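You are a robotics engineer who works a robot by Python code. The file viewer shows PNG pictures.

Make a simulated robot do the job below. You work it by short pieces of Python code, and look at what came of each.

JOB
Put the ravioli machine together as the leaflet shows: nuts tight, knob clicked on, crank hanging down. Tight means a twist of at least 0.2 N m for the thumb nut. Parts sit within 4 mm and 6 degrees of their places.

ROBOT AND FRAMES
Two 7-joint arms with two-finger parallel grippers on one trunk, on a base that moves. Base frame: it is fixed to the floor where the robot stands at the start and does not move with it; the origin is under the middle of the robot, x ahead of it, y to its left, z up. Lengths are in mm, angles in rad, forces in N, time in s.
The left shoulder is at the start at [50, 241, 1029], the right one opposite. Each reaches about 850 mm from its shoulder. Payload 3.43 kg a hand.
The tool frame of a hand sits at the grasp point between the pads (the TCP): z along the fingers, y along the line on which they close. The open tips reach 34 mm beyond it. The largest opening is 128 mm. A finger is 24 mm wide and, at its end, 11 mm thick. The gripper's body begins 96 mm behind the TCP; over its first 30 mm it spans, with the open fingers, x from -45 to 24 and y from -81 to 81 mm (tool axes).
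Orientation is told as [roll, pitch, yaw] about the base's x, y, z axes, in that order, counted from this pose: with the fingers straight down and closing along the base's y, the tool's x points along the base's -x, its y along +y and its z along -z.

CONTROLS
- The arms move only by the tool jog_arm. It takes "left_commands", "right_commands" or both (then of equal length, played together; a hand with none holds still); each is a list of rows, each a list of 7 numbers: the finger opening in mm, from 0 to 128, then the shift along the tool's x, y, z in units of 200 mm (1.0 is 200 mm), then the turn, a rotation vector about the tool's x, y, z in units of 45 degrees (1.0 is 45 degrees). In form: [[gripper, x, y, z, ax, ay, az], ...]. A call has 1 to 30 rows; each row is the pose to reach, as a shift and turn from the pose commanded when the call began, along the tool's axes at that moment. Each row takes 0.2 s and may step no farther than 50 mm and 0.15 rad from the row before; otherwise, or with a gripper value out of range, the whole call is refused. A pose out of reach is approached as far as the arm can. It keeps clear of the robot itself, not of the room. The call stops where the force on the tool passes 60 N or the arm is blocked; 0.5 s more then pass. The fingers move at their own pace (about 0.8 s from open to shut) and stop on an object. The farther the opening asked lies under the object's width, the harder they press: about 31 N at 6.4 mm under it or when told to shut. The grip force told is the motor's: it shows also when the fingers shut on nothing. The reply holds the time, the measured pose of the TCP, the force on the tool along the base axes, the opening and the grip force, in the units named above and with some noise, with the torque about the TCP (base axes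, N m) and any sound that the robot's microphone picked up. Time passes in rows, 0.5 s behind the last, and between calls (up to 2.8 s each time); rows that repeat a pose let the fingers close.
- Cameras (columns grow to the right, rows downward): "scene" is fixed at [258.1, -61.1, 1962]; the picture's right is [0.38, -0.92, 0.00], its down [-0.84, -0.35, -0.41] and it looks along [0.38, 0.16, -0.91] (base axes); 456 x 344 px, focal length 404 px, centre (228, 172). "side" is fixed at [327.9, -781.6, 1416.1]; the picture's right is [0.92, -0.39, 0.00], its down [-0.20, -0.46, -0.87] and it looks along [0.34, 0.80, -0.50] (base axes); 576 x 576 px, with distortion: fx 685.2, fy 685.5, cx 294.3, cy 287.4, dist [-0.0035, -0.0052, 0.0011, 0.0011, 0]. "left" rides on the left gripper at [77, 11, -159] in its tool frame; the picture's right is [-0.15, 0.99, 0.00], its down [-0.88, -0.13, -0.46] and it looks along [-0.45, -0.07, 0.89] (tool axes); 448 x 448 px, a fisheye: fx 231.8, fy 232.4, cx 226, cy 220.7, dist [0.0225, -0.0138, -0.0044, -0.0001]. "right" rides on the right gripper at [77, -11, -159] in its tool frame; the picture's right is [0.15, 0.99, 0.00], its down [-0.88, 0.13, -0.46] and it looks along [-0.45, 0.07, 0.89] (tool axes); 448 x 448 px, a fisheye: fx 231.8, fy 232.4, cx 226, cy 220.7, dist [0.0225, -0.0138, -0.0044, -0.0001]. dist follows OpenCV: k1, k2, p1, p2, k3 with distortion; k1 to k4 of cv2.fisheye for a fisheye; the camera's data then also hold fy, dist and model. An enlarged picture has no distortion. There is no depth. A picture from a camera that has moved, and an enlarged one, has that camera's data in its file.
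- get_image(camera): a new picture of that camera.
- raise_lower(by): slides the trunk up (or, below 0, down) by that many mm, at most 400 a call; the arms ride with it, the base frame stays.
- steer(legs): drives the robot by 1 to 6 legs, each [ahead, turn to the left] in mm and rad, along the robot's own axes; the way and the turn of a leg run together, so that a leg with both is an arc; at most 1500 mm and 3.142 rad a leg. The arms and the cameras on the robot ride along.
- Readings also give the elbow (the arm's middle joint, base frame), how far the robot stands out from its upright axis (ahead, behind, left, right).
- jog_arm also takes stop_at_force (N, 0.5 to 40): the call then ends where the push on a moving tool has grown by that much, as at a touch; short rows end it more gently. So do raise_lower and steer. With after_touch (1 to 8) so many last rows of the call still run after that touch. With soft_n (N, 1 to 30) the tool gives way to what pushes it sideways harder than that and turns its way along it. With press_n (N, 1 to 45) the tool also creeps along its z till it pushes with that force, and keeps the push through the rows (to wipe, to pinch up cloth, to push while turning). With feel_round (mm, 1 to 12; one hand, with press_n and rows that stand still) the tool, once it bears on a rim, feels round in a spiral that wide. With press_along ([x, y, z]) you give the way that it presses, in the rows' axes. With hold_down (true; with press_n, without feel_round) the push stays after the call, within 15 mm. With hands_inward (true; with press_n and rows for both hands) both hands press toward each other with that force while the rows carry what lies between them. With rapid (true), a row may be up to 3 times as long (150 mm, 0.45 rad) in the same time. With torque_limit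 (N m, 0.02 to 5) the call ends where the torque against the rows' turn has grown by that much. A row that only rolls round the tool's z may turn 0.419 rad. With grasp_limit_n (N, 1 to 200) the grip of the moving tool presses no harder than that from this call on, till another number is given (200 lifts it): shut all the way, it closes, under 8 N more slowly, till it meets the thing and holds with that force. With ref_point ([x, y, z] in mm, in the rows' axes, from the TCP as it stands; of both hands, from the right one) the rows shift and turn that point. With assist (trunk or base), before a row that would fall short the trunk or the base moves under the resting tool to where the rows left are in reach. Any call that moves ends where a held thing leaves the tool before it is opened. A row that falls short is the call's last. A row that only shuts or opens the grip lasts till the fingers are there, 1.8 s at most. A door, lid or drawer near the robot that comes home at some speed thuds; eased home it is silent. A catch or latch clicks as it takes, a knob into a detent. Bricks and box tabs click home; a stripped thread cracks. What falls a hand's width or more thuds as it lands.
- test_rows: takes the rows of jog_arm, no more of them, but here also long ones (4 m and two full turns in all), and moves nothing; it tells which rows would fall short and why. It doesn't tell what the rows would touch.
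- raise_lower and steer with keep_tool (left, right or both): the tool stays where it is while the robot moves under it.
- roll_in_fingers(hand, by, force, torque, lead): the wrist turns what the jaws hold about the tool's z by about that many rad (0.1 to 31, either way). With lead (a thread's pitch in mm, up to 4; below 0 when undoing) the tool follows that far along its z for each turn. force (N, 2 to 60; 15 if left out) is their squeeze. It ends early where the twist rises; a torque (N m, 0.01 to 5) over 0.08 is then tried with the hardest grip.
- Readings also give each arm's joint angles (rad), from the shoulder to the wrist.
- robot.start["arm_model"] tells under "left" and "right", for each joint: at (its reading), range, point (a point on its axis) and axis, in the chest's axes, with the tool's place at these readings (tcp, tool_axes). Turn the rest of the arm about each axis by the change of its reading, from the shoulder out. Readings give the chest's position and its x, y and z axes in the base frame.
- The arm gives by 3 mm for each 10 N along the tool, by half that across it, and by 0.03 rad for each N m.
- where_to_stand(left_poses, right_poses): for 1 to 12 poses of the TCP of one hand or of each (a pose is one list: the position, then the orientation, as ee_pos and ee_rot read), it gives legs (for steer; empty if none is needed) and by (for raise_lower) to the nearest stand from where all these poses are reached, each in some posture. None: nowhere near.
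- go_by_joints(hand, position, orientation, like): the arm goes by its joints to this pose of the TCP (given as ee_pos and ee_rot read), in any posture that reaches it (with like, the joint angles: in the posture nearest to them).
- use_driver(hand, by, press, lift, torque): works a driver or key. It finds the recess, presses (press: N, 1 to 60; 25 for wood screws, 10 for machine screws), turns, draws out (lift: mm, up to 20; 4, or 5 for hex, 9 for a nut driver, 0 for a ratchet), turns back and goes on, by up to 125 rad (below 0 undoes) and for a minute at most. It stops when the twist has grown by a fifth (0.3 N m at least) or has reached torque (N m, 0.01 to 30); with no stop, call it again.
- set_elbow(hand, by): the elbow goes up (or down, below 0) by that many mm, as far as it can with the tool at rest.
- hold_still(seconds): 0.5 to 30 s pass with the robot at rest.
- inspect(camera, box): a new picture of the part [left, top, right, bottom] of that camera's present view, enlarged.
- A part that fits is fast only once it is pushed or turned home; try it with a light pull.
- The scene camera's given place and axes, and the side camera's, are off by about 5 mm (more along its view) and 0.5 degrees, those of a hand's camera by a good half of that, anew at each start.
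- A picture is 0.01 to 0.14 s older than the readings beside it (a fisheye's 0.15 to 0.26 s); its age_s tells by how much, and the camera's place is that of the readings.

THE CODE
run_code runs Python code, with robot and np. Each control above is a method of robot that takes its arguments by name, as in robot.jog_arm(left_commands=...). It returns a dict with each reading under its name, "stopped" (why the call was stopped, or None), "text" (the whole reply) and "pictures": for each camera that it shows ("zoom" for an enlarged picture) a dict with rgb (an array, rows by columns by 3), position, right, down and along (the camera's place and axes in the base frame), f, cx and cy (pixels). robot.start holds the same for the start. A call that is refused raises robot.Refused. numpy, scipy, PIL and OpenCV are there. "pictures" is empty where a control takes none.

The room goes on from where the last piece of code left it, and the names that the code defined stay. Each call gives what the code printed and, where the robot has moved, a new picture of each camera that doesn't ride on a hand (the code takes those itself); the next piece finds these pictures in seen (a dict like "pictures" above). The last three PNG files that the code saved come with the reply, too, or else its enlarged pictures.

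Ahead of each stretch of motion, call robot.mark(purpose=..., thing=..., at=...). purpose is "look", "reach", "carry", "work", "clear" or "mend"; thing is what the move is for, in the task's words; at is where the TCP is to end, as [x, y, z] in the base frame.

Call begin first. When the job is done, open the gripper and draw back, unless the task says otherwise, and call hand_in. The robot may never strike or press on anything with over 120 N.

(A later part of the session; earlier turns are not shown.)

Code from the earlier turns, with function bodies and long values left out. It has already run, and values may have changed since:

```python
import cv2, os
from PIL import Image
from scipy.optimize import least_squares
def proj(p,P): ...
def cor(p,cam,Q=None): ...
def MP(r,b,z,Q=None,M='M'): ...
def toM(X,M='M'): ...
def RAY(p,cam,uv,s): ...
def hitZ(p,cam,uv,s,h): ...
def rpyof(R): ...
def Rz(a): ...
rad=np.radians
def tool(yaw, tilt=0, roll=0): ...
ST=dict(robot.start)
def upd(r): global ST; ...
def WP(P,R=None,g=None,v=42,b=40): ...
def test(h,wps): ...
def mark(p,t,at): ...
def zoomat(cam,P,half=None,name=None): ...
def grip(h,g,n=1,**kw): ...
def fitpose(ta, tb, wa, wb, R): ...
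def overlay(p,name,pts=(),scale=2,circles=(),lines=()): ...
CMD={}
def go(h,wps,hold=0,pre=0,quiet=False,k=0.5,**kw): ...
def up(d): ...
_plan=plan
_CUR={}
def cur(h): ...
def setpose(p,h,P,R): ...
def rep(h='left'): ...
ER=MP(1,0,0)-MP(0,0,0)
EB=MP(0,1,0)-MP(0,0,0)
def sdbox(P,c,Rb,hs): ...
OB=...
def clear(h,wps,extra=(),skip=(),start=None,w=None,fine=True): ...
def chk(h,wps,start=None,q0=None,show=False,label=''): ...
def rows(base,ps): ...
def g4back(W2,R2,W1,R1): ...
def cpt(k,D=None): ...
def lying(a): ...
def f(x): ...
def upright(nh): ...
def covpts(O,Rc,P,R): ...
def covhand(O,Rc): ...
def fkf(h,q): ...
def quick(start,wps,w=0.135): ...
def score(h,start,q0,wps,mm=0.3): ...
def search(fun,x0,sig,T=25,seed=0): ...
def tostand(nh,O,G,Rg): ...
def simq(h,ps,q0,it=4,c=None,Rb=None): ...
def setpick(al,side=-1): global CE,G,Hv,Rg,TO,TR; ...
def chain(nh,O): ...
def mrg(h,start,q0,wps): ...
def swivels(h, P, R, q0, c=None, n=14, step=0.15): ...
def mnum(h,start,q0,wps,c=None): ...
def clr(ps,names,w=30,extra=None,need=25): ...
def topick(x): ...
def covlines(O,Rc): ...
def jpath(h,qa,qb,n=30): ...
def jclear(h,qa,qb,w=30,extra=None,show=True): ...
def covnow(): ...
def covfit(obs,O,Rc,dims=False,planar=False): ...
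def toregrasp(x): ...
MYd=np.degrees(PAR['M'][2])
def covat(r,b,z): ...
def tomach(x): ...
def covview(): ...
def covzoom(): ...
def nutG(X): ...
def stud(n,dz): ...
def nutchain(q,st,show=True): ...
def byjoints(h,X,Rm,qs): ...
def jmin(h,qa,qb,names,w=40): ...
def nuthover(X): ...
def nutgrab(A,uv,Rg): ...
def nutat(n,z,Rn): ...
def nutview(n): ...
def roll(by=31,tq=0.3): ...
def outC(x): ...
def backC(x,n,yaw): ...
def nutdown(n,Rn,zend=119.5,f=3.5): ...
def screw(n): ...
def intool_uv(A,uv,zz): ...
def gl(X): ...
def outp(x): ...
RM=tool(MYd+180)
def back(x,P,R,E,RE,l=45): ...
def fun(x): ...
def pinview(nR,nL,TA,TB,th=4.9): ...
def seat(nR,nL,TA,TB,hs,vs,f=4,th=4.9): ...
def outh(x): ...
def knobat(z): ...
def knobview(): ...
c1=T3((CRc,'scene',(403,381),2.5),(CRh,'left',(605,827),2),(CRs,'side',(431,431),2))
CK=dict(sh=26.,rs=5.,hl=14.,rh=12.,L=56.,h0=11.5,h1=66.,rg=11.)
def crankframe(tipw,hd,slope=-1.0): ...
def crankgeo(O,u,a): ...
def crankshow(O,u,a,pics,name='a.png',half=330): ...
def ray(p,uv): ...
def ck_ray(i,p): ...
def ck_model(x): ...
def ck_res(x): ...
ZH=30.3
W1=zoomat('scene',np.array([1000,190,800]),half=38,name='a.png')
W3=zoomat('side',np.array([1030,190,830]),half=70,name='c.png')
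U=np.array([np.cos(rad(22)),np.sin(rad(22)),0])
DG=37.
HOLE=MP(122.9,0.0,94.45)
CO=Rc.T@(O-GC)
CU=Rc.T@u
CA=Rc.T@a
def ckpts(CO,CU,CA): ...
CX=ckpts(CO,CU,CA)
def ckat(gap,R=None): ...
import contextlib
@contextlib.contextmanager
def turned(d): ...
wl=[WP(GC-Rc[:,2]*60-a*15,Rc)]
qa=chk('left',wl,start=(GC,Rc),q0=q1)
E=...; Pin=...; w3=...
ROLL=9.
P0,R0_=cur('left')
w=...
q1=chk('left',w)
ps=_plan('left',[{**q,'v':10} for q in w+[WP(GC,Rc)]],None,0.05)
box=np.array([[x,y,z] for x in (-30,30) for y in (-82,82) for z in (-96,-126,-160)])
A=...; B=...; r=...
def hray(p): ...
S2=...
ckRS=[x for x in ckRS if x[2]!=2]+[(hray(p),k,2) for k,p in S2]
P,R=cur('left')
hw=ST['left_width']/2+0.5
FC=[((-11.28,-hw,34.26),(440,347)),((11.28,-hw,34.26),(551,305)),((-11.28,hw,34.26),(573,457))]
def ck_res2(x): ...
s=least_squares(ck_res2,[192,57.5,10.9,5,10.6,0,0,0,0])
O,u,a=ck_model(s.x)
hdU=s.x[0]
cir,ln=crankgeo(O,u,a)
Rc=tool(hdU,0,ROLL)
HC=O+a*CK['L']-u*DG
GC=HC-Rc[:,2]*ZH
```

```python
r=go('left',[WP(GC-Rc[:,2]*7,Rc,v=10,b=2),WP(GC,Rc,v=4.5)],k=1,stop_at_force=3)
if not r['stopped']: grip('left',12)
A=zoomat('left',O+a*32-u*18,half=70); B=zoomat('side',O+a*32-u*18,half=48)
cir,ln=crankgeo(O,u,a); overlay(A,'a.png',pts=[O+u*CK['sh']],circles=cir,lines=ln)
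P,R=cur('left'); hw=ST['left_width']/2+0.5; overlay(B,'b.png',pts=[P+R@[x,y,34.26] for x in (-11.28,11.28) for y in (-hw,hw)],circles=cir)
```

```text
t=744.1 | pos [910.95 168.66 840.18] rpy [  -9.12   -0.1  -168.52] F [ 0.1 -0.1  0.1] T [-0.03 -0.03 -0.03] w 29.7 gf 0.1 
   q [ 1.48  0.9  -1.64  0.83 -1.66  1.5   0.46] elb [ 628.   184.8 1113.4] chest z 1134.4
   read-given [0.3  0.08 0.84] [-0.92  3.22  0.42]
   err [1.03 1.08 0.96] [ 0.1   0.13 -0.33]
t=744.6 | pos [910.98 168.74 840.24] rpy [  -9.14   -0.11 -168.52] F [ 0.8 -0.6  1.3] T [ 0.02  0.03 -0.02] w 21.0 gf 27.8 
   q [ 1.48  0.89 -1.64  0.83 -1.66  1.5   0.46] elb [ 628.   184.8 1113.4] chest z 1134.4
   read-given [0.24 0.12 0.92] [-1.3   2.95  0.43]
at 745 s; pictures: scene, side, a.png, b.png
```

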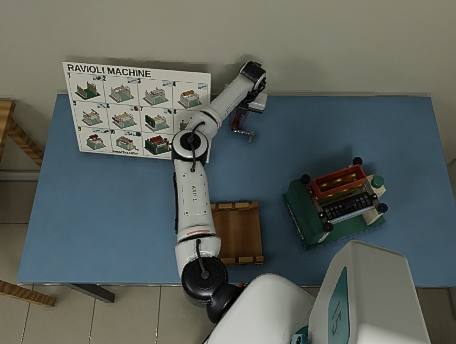

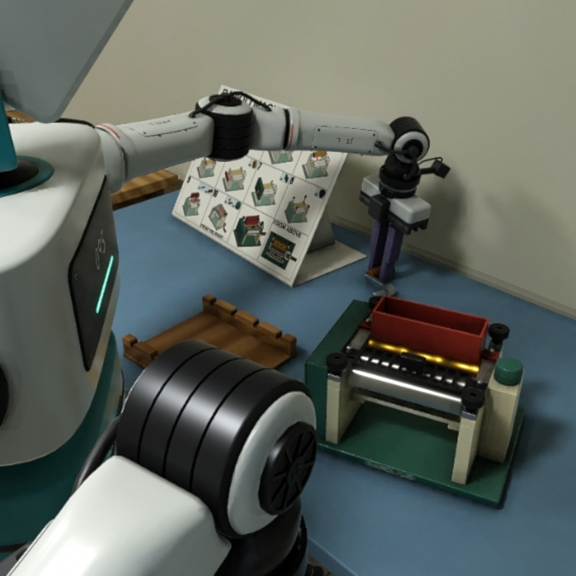

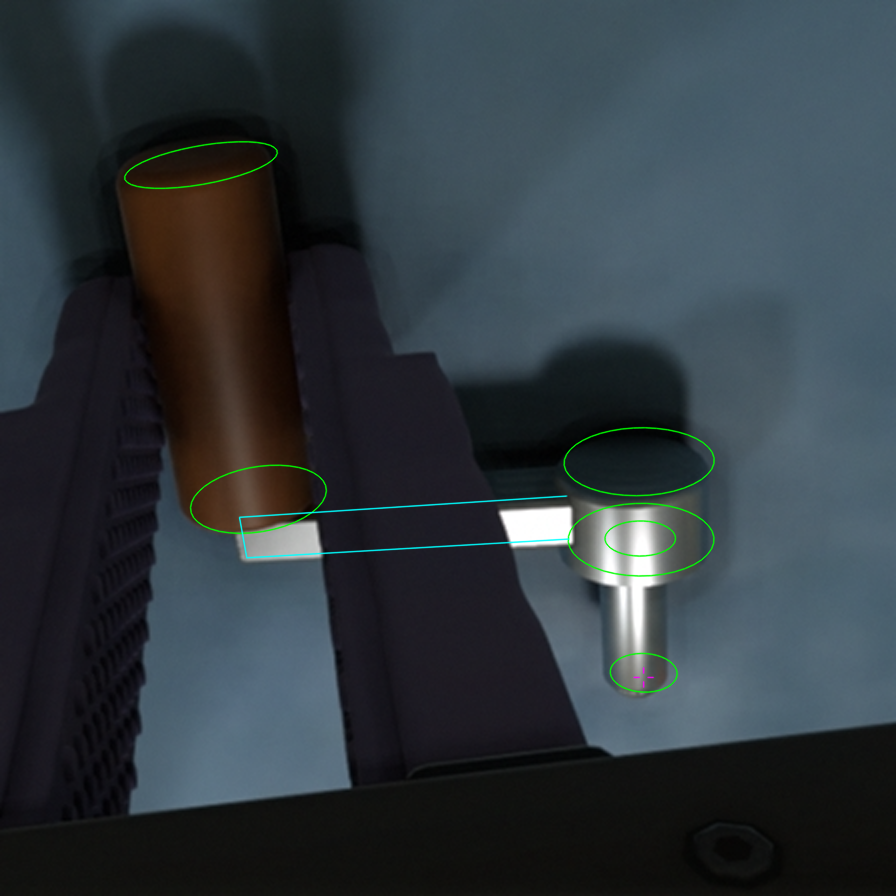

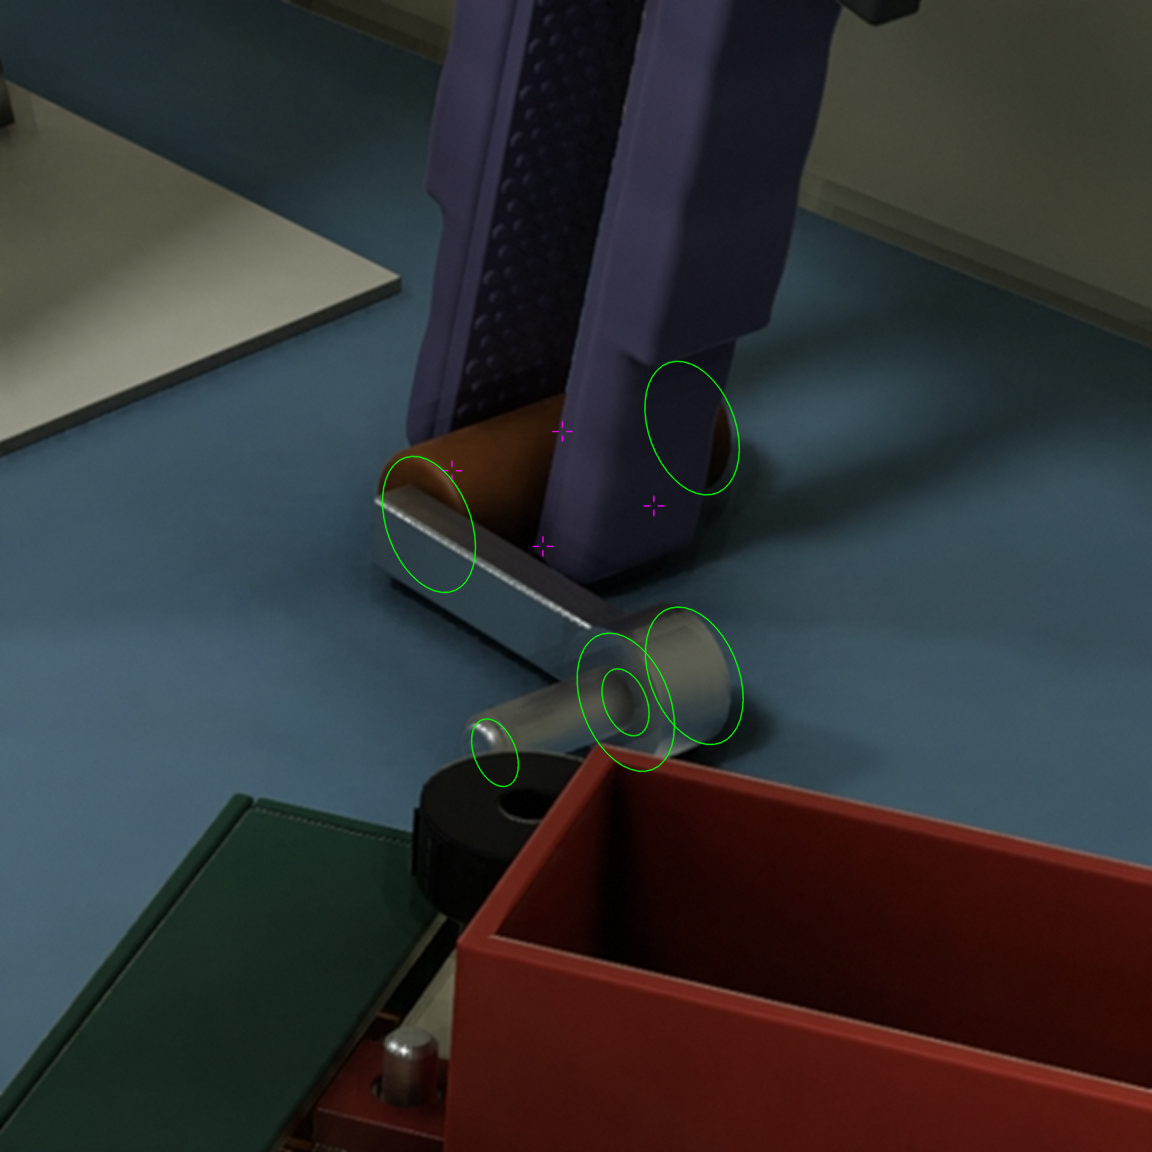

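```python
P,R=cur('left')
CO=R.T@(O-P); CA=R.T@a; CU=np.array([-1.,0,0]); CA=CA-CU*(CA@CU); CA/=np.linalg.norm(CA)
hc_t=CO+CA*CK['L']; CO[1]-=hc_t[1]; CO[0]-=1.0; print(CO,CA,CO+CA*CK['L']); CX=ckpts(CO,CU,CA)
w=[WP(P-R[:,2]*22,R,v=13,b=10),WP(P-R[:,2]*62-a*45,tool(hdU-14,0,4),v=26)]
clear('left',w,extra=CX,w=21,skip=['small']); q1=chk('left',w)
mark('carry','crank',ckat(31.5))
r=go('left',w,hold=1,k=0.5)
def ckview(half=70,pics=('left','side','scene')):
    P,R=cur('left'); Ow,uw,aw=P+R@CO,R@CU,R@CA; cir,ln=crankgeo(Ow,uw,aw); out=[]
    for cam,n in zip(pics,'abc'):
        Z=zoomat(cam,Ow+aw*25-uw*10,half=dict(left=half,side=48,scene=38)[cam]); s=2.5 if cam=='scene' else 2
        overlay(Z,n+'.png',pts=[Ow+uw*CK['sh']],circles=cir,lines=ln,scale=s); out.append(Z)
    return out
A,B,C=ckview()
```

```text
[-38.9   57.02  22.25] [ 0.   -0.99  0.16] [-38.9    0.    31.21]
  clearance {'leaflet': (30.8, 0.0, (-16, -68, -152)), 'wall': (17.3, 0.0, (85, 11, -168)), 'table': (6.1, 0.0, (-32, 57, 22))}
 5 rows; joint margins [1.38 1.26 0.93 0.81 1.2  0.42 2.54] err 0.1 max dq 0.07 q_end [ 1.59  0.86 -1.59  0.89 -1.62  1.59  0.29] elb [ 631.  176. 1137.] links {'leaflet': 44}
t=746.2 | pos [922.11 115.06 901.29] rpy [ -3.89  -0.07 177.81] F [-0.6 -0.2 -0.4] T [0.02 0.   0.01] w 21.0 gf 27.2 
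   q [ 1.58  0.86 -1.59  0.87 -1.62  1.59  0.28] elb [ 633.   176.7 1136.4] chest z 1134.4
   read-given [-0.02  0.09  0.43] [ 0.08 -1.8   0.87]
   err [-0.16 -0.01 -0.01] [-0.11  0.07  0.  ]
at 746 s; pictures: scene, side, a.png, b.png, c.png
```

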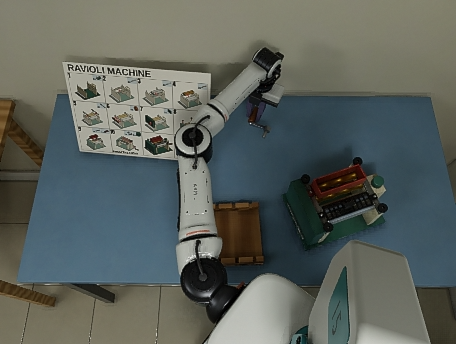

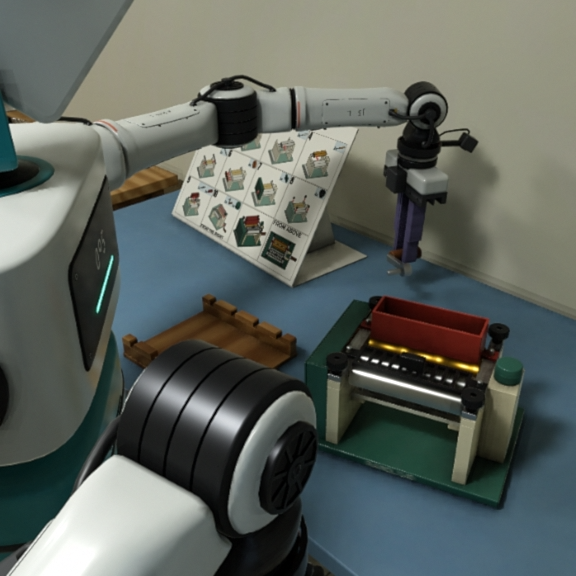

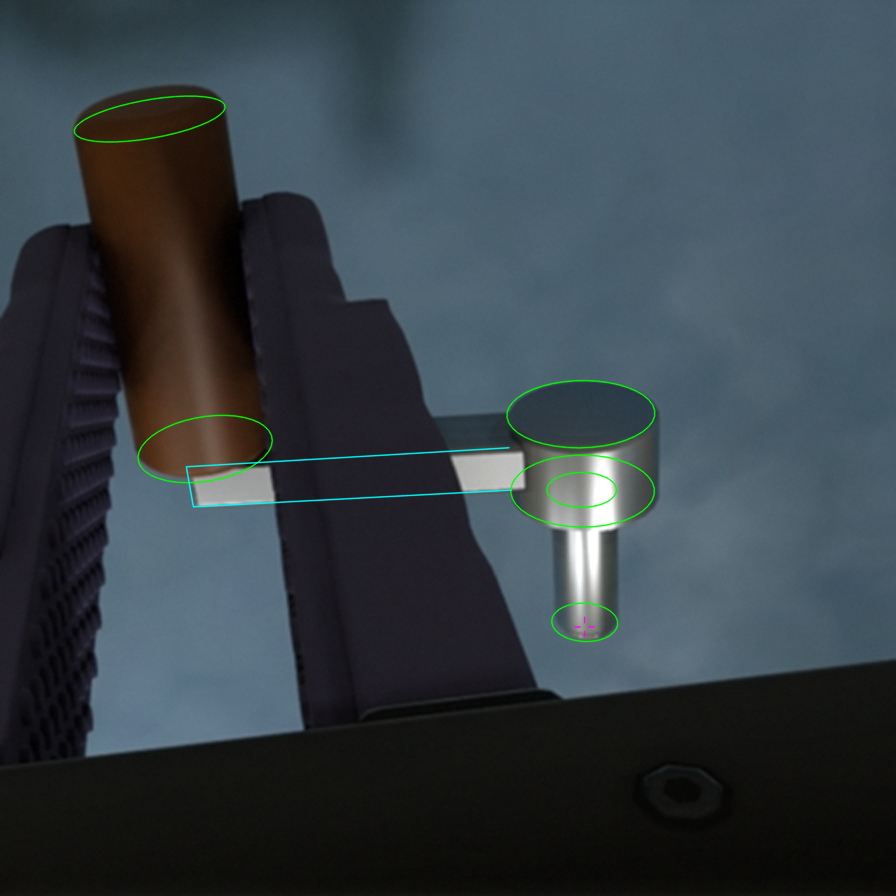

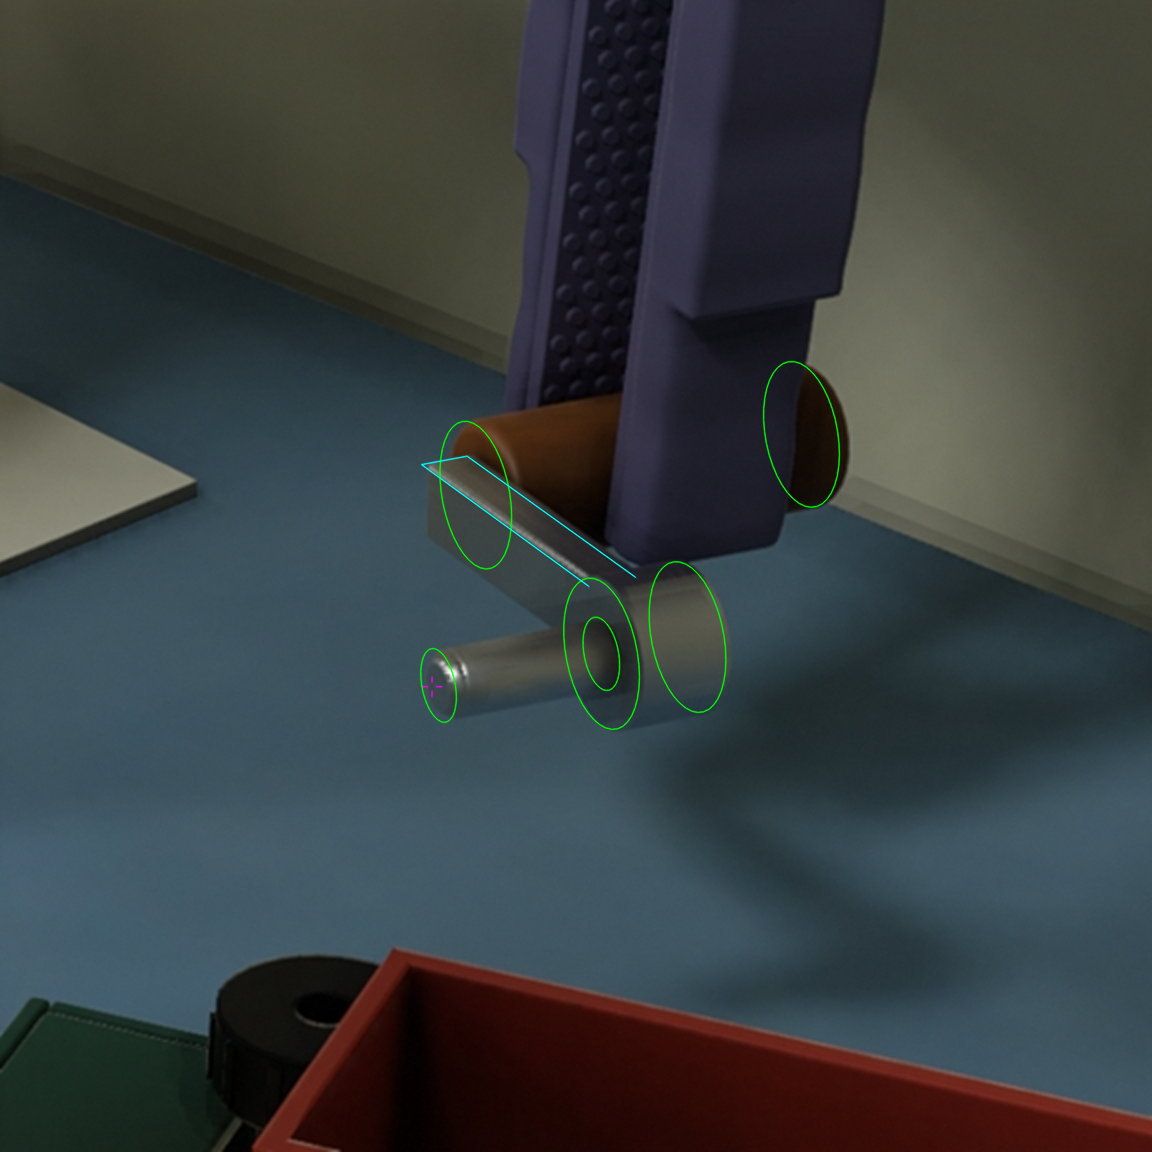

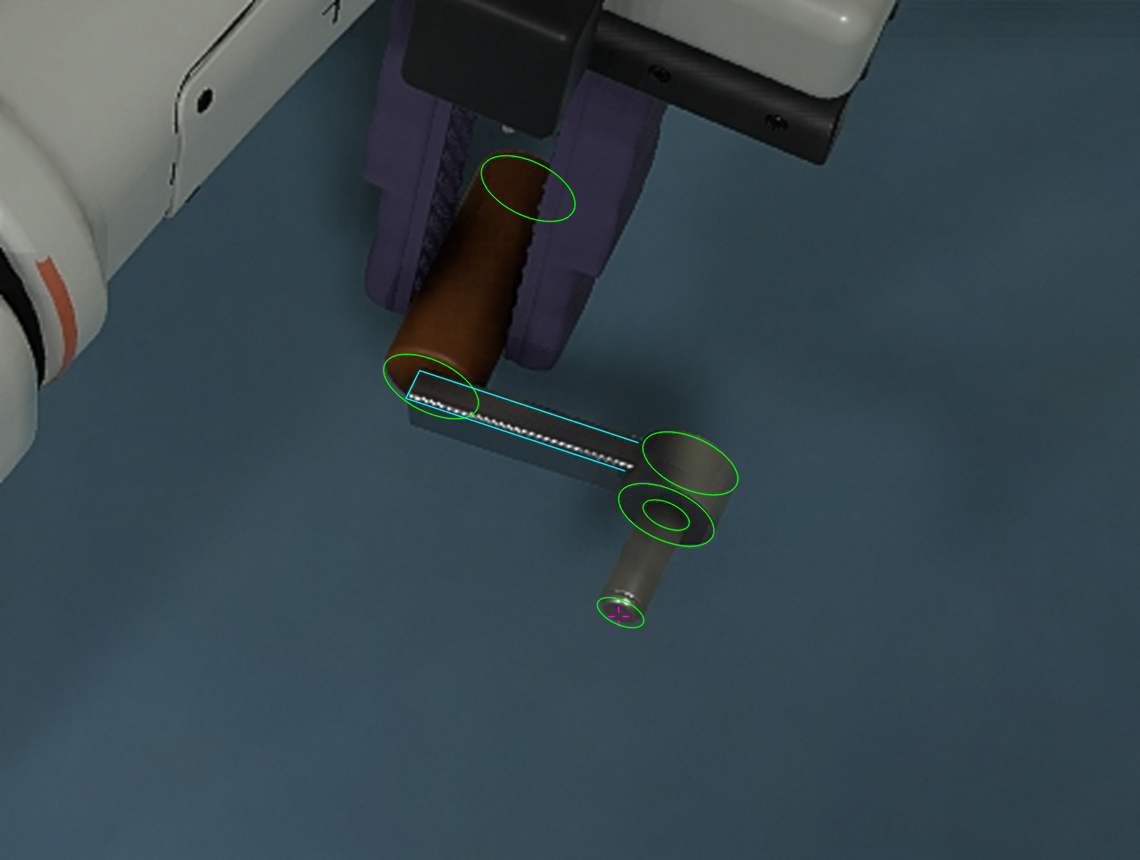

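```python
mark('carry','crank',ckat(31.5))
r=upd(robot.steer(legs=[[0,-0.36]])); CMD.clear(); rep('left'); print(r['stopped'],ST['robot x, y, heading'],ST['chest position'],ST['right_ee_pos'])
P,R=cur('left'); print(toM(P))
E=ckat(CK['sh']+5.5)
w=[WP(E+ER*14+EB*70+up(8),tool(MYd+186),b=40),WP(E+ER*10,RM,v=22,b=10),WP(E,RM,v=9)]
clear('left',w,extra=CX,w=21,skip=['small']); q1=chk('left',w); r=test('left',w)
```

```text
t=748.1 | pos [ 984.44 -145.36  900.91] rpy [ -4.12   0.16 157.11] F [-0.4 -0.2 -0.4] T [-0.02  0.01  0.02] w 21.0 gf 27.3 
   q [ 1.58  0.86 -1.59  0.89 -1.63  1.59  0.29] elb [ 732.5   13.1 1135.8] chest z 1134.4
   read-given [-1.47 -0.08 -0.02] [ 0.07 -0.4  -0.04]
None [240.4, -183.6, -0.666] [237.7, -186.0, 1134.4] [226.1, -614.1, 1000.7]
[113.51 223.58 102.45]
  clearance {'frame': (31.5, 0.25, (-60, 57, 22)), 'gearbox': (5.7, 0.94, (-60, 57, 22)), 'knobM': (21.8, 0.94, (-60, 57, 22))}
 9 rows; joint margins [1.36 0.91 0.98 0.54 1.24 0.39 2.74] err 0.0 max dq 0.12 q_end [ 1.59  0.58 -1.55  0.91 -1.58  1.61  0.15] elb [ 733.  -75. 1141.] links {}
9 rows: every row is in reach
at 748 s; pictures: scene, side
```

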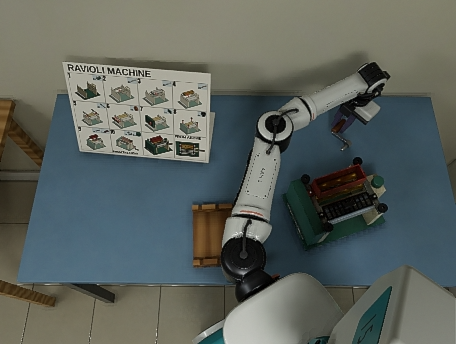

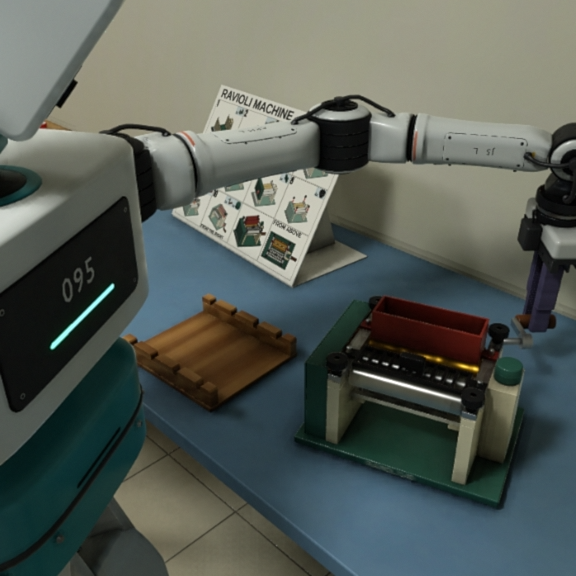

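```python
r=go('left',w,hold=1,k=1)
def holeview():
    P,R=cur('left'); Ow,uw,aw=P+R@CO,R@CU,R@CA; T=Ow+uw*CK['sh']; print('tip',toM(T),'hub',toM(Ow),'hole',toM(HOLE))
    cir,ln=crankgeo(Ow,uw,aw); cs=[MP(122.84,b,z) for b in (-28.04,27.69) for z in (119.25,12.13)]; out=[]
    for cam,n in zip(('left','side','scene'),'abc'):
        Z=zoomat(cam,HOLE+ER*12,half=dict(left=45,side=48,scene=38)[cam]); s=2.5 if cam=='scene' else 2
        overlay(Z,n+'.png',pts=[T]+cs,circles=cir[:4]+[(HOLE,ER,5.5)],scale=s); out.append(Z)
        print(cam,'tip',(proj(cor(Z,cam),T)*s).round(1),'hole',(proj(cor(Z,cam),HOLE)*s).round(1),'corners',[(proj(cor(Z,cam),X)*s).round().tolist() for X in cs] if cam=='left' else '')
    return out
A,B,C=holeview()
```

```text
t=750.1 | pos [ 912.64 -315.97  915.47] rpy [ -0.04   0.23 131.38] F [ 0.2 -0.3 -0.9] T [-0.04 -0.03 -0.03] w 21.0 gf 27.6 
   q [ 1.59  0.58 -1.54  0.91 -1.58  1.61  0.15] elb [ 736.5  -74.1 1140.1] chest z 1134.4
   read-given [-0.09 -0.65 -0.74] [-1.79 -0.27  1.39]
   err [ 0.26 -0.42  0.32] [-0.15 -0.18  0.01]
tip [128.99  -0.08  94.47] hub [155.29  -0.07  94.58] hole [122.9    0.    94.45]
left tip [412.  464.7] hole [412.3 509.3] corners [[768.0, 629.0], [453.0, 141.0], [201.0, 696.0], [73.0, 192.0]]
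side tip [509.9 563. ] hole [447.3 546.1] corners 
scene tip [541.4 445.4] hole [512.9 454.9] corners
at 750 s; pictures: scene, side, a.png, b.png, c.png
```

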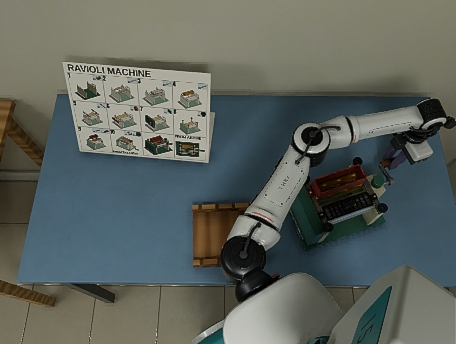

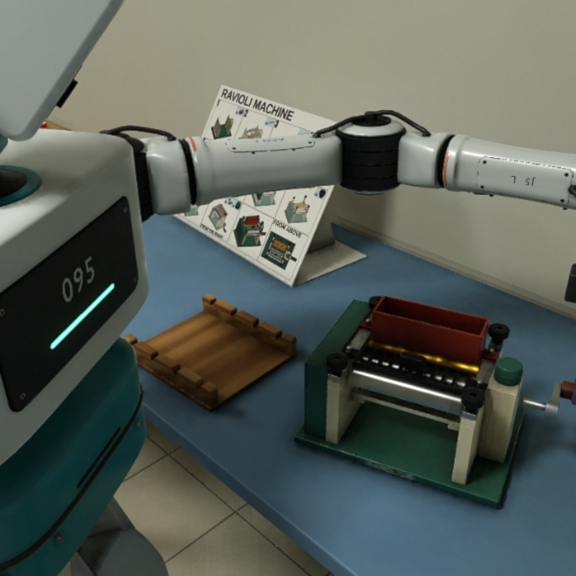

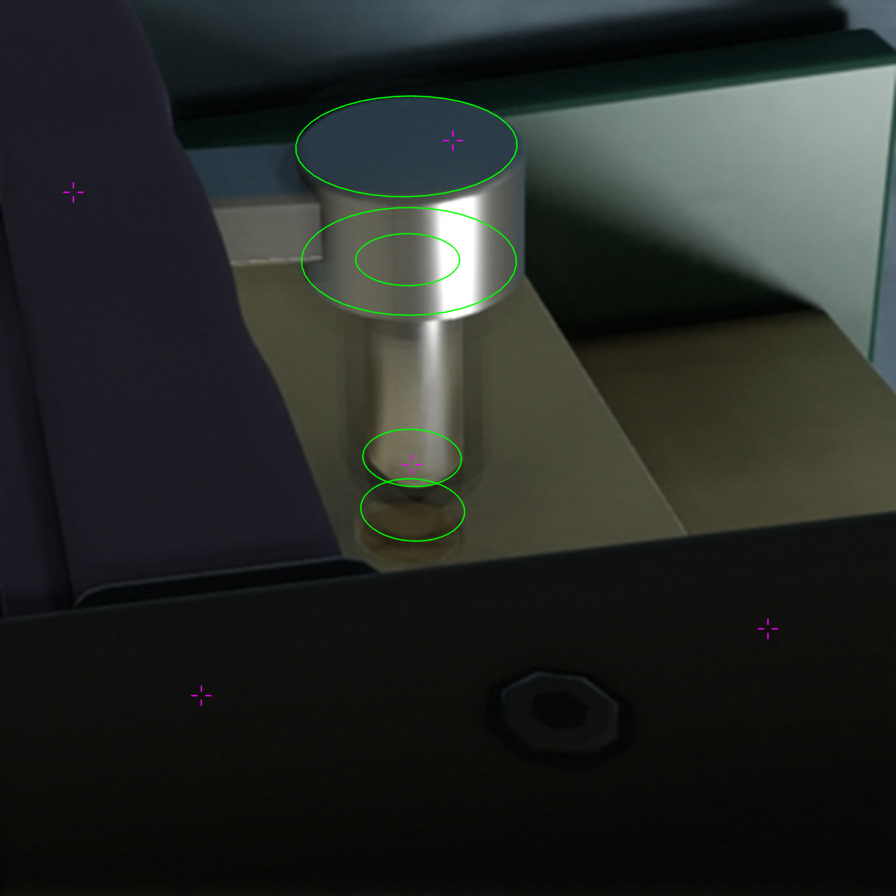

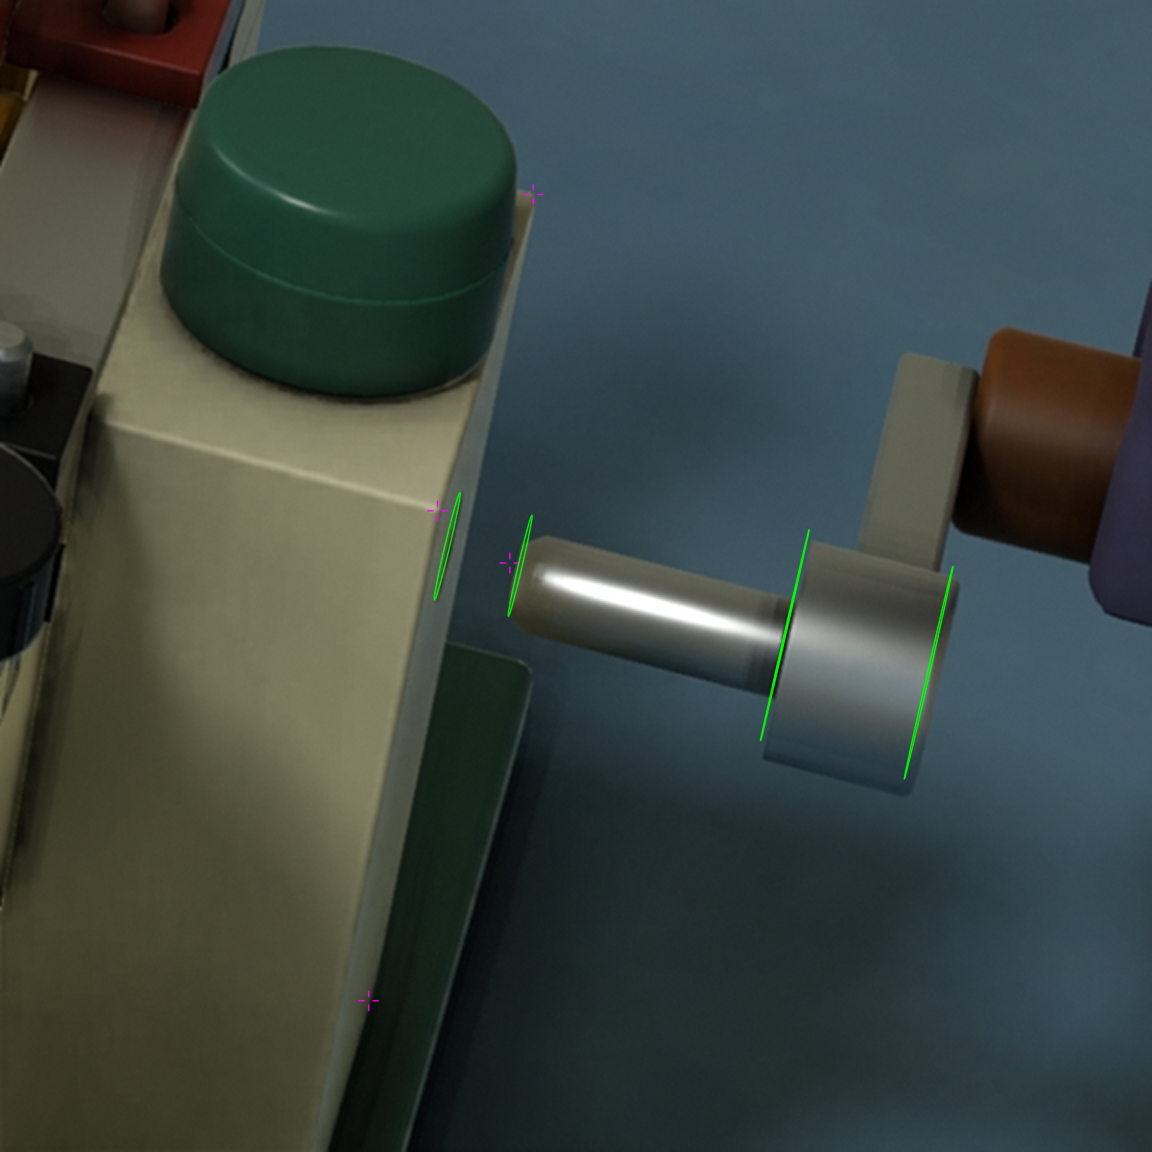

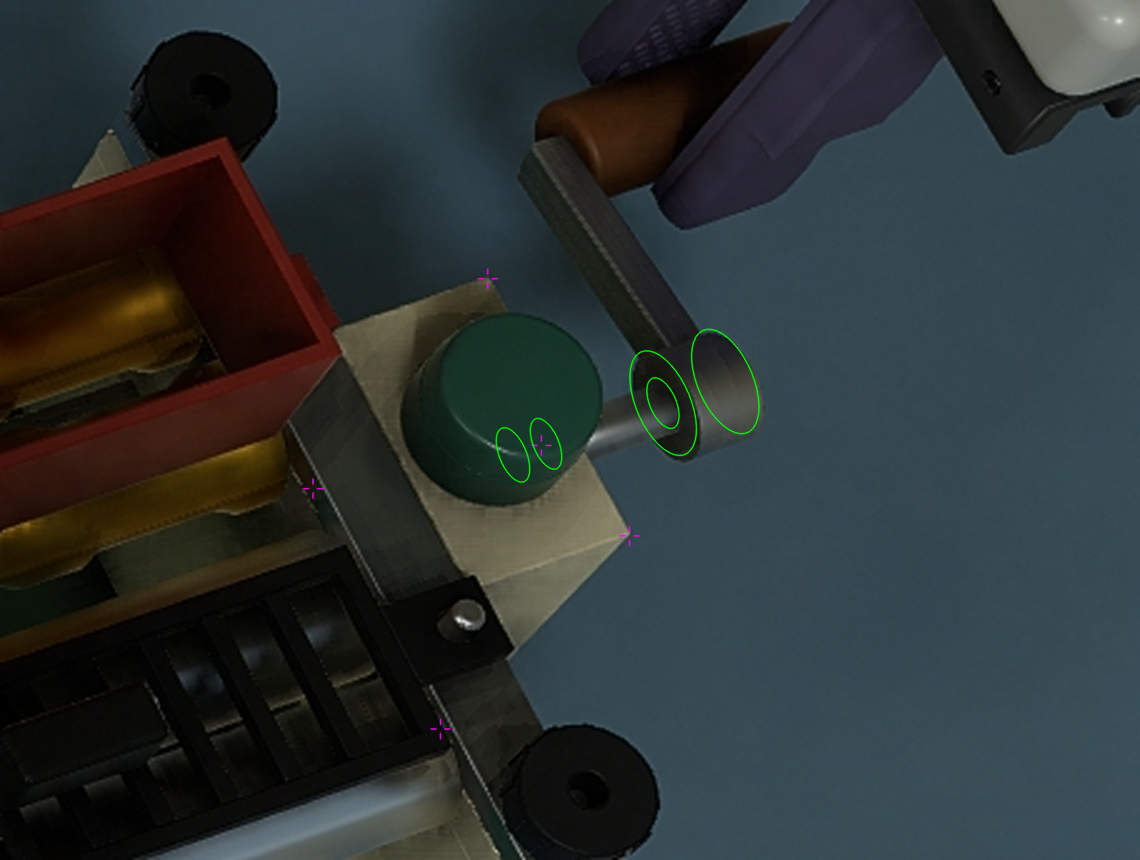

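```python
def shaftfit(A,B,C,sil,holeuv,edge,ends):
    P,R=cur('left'); pc={'left':A,'side':B,'scene':C}; sc={'left':2,'side':2,'scene':2.5}
    rs=[(cam,k,RAY(pc[cam],cam,uv,sc[cam])) for cam,k,uv in sil]; oc=RAY(A,'left',(448,448),2)[0]
    def st(x):
        E=cv2.Rodrigues(x[3:6].copy())[0]; P2=oc+x[:3]+E@(P-oc); R2=E@R; cu=np.array([-1,x[9],x[10]]); cu/=np.linalg.norm(cu)
        return E,P2,R2,CO+x[6:9],cu,HOLE+EB*x[11]+up(x[12])
    def f(x):
        E,P2,R2,co,cu,H=st(x); Ow=P2+R2@co; uw=R2@cu; out=[]
        mv=lambda o,d:(o+x[:3],E@d/np.linalg.norm(d))
        for cam,k,(o,d) in rs:
            if cam=='left': o,d=mv(o,d)
            n=np.cross(d,uw); n/=np.linalg.norm(n); out.append((abs((o-Ow)@n)-(x[13] if k=='s' else x[14]))/(0.3 if cam=='scene' else 0.15))
        if holeuv is not None:
            o,d=mv(*RAY(A,'left',holeuv,2)); e=np.cross(H-o,d); out+=list(e/0.25)
        for uv in edge:
            o,d=mv(*RAY(A,'left',uv,2)); n=np.cross(d,[0,0,1]); n/=np.linalg.norm(n); out.append((MP(122.84,-28.04,50)-o)@n/0.3)
        for t,uv in ends: out+=list((proj(cor(B,'side'),Ow+uw*t)*2-np.array(uv))/3)
        return np.concatenate([out,x[:3]/1.3,x[3:6]/0.002,x[6:9]/0.7,x[9:11]/0.01,x[11:13]/0.3])
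    s=least_squares(f,np.r_[np.zeros(13),5,10.7]); E,P2,R2,co,cu,H=st(s.x); print('x',s.x.round(3)); print('res',s.fun.round(1))
    Ow=P2+R2@co; print('hub',toM(Ow),'tip',toM(Ow+R2@cu*CK['sh']),'hole',toM(H)); return P2,R2,co,cu,H
sil=[('side','s',p) for p in ((548,537),(789,599),(525,634),(770,695))]+[('side','h',p) for p in ((812,541),(958,580),(764,757),(908,796))]\
   +[('scene','h',p) for p in ((648,350),(707,330),(686,460),(752,438))]+[('scene','s',p) for p in ((601,404),(632,394),(590,457),(640,440))]\
   +[('left','s',p) for p in ((365,335),(368,460),(463,335),(463,460))]+[('left','h',p) for p in ((525,170),(525,270))]
FIT=shaftfit(A,B,C,sil,(410,531),[(528,278),(688,534)],[(0,(788,649))])
im=cv2.resize(A['rgb'][130:300,130:290],None,fx=6,fy=6,interpolation=cv2.INTER_CUBIC).astype(float); Image.fromarray(np.clip((im-15)*2.6,0,255).astype(np.uint8)).save('a.png')
```

```text
x [ 0.89 -1.11 -1.64 -0.   -0.    0.   -1.    0.27 -0.56 -0.    0.    0.2  -0.12  4.84 10.91]
res [ 0.1 -0.2  1.2 -0.6 -0.1 -1.3 -0.8 -0.1  1.6  1.3 -0.3  0.5 -0.8 -1.3 -2.  -1.7  0.   0.8  1.1  0.5  0.1  0.7  0.  -0.6 -0.3 -0.9 -1.7  0.5  0.3  0.7 -0.9
 -1.3 -0.5 -0.3  0.9 -1.4  0.4 -0.8 -0.1  0.3  0.7 -0.4]
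hub [156.01  -0.65  93.38] tip [129.71  -0.68  93.16] hole [122.9    0.2   94.33]
at 750 s; pictures: a.png
```

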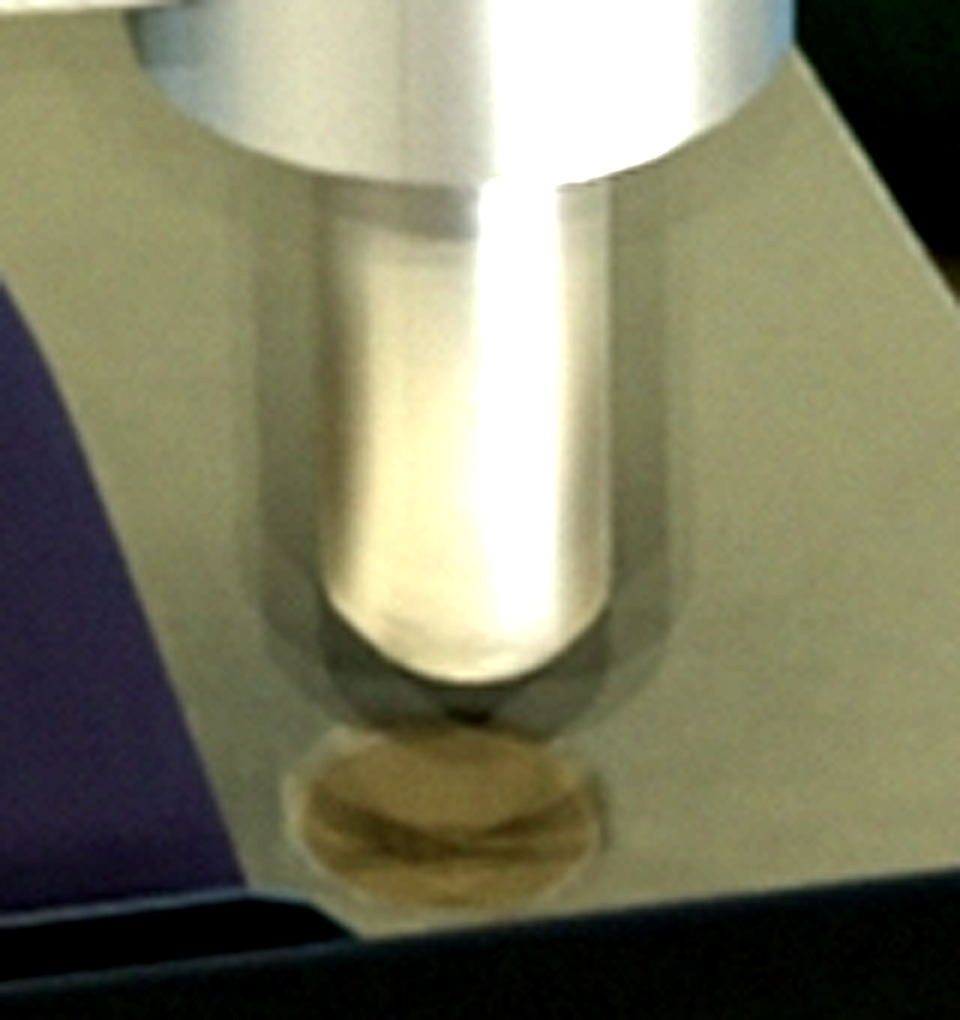

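```python
FIT=shaftfit(A,B,C,sil,(409.3,533.3),[(528,278),(688,534)],[(0,(788,649))])
P2,R2,CO,CU,HOLE=FIT; _CUR[('left',ST['time'])]=(P2,R2)
Pi,Ri=fitpose(CO+CU*26,CO,HOLE-ER*26,HOLE,RM); print(toM(Pi),np.degrees(rpyof(Ri)))
mark('work','crank (slide its shaft into the gearbox)',Pi)
r=go('left',[WP(Pi+ER*29.5,Ri,v=2.5,b=0),WP(Pi+ER*22,Ri,v=3,b=0),WP(Pi+ER*5,Ri,v=4.5,b=0),WP(Pi-ER*1.5,Ri,v=2.5)],k=1,stop_at_force=4); CMD.clear()
A,B,C=holeview()
```

```text
x [ 0.92 -1.2  -1.75 -0.   -0.    0.   -1.08  0.24 -0.68 -0.    0.    0.27 -0.08  4.84 10.9 ]
res [ 0.1 -0.1  1.2 -0.6 -0.  -1.3 -0.8 -0.1  1.6  1.3 -0.2  0.5 -0.8 -1.3 -2.  -1.7 -0.   0.7  1.   0.5  0.   0.7  0.3 -0.6 -0.5 -0.7 -1.5  0.5  0.3  0.7 -0.9
 -1.3 -0.5 -0.4  0.9 -1.5  0.3 -1.  -0.1  0.3  0.9 -0.3]
hub [156.02  -0.64  93.36] tip [129.72  -0.66  93.15] hole [122.9    0.27  94.37]
[162.89  57.57 115.82] [ -0.    -0.17 131.43]
t=753.3 | pos [ 891.65 -291.32  915.63] rpy [  0.11  -0.4  131.27] F [ 0.1 -1.  -1.3] T [ 0.01 -0.01  0.1 ] w 21.0 gf 27.1 
   q [ 1.58  0.7  -1.53  1.12 -1.58  1.62  0.24] elb [ 738.2  -37.5 1136.6] chest z 1134.4
   > stopped in row 12 (left hand): the force on the tool changed by as much as was asked; the commanded pose now lies on the row's line, as far along as the tool got
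   read-given [-0.7   0.43  0.34] [-0.21 -2.21 -0.18]
   err [ 0.15 -0.29  1.35] [ 0.1   0.24 -0.16]
tip [95.17  0.33 96.11] hub [121.47   0.26  96.  ] hole [122.9    0.27  94.37]
left tip [428.4 778.2] hole [419.4 546.8] corners [[817.0, 646.0], [465.0, 210.0], [189.0, 728.0], [54.0, 270.0]]
side tip [169.2 456.9] hole [447.6 545.2] corners 
scene tip [386.  494.8] hole [512.1 453.8] corners
at 753 s; pictures: scene, side, a.png, b.png, c.png
```

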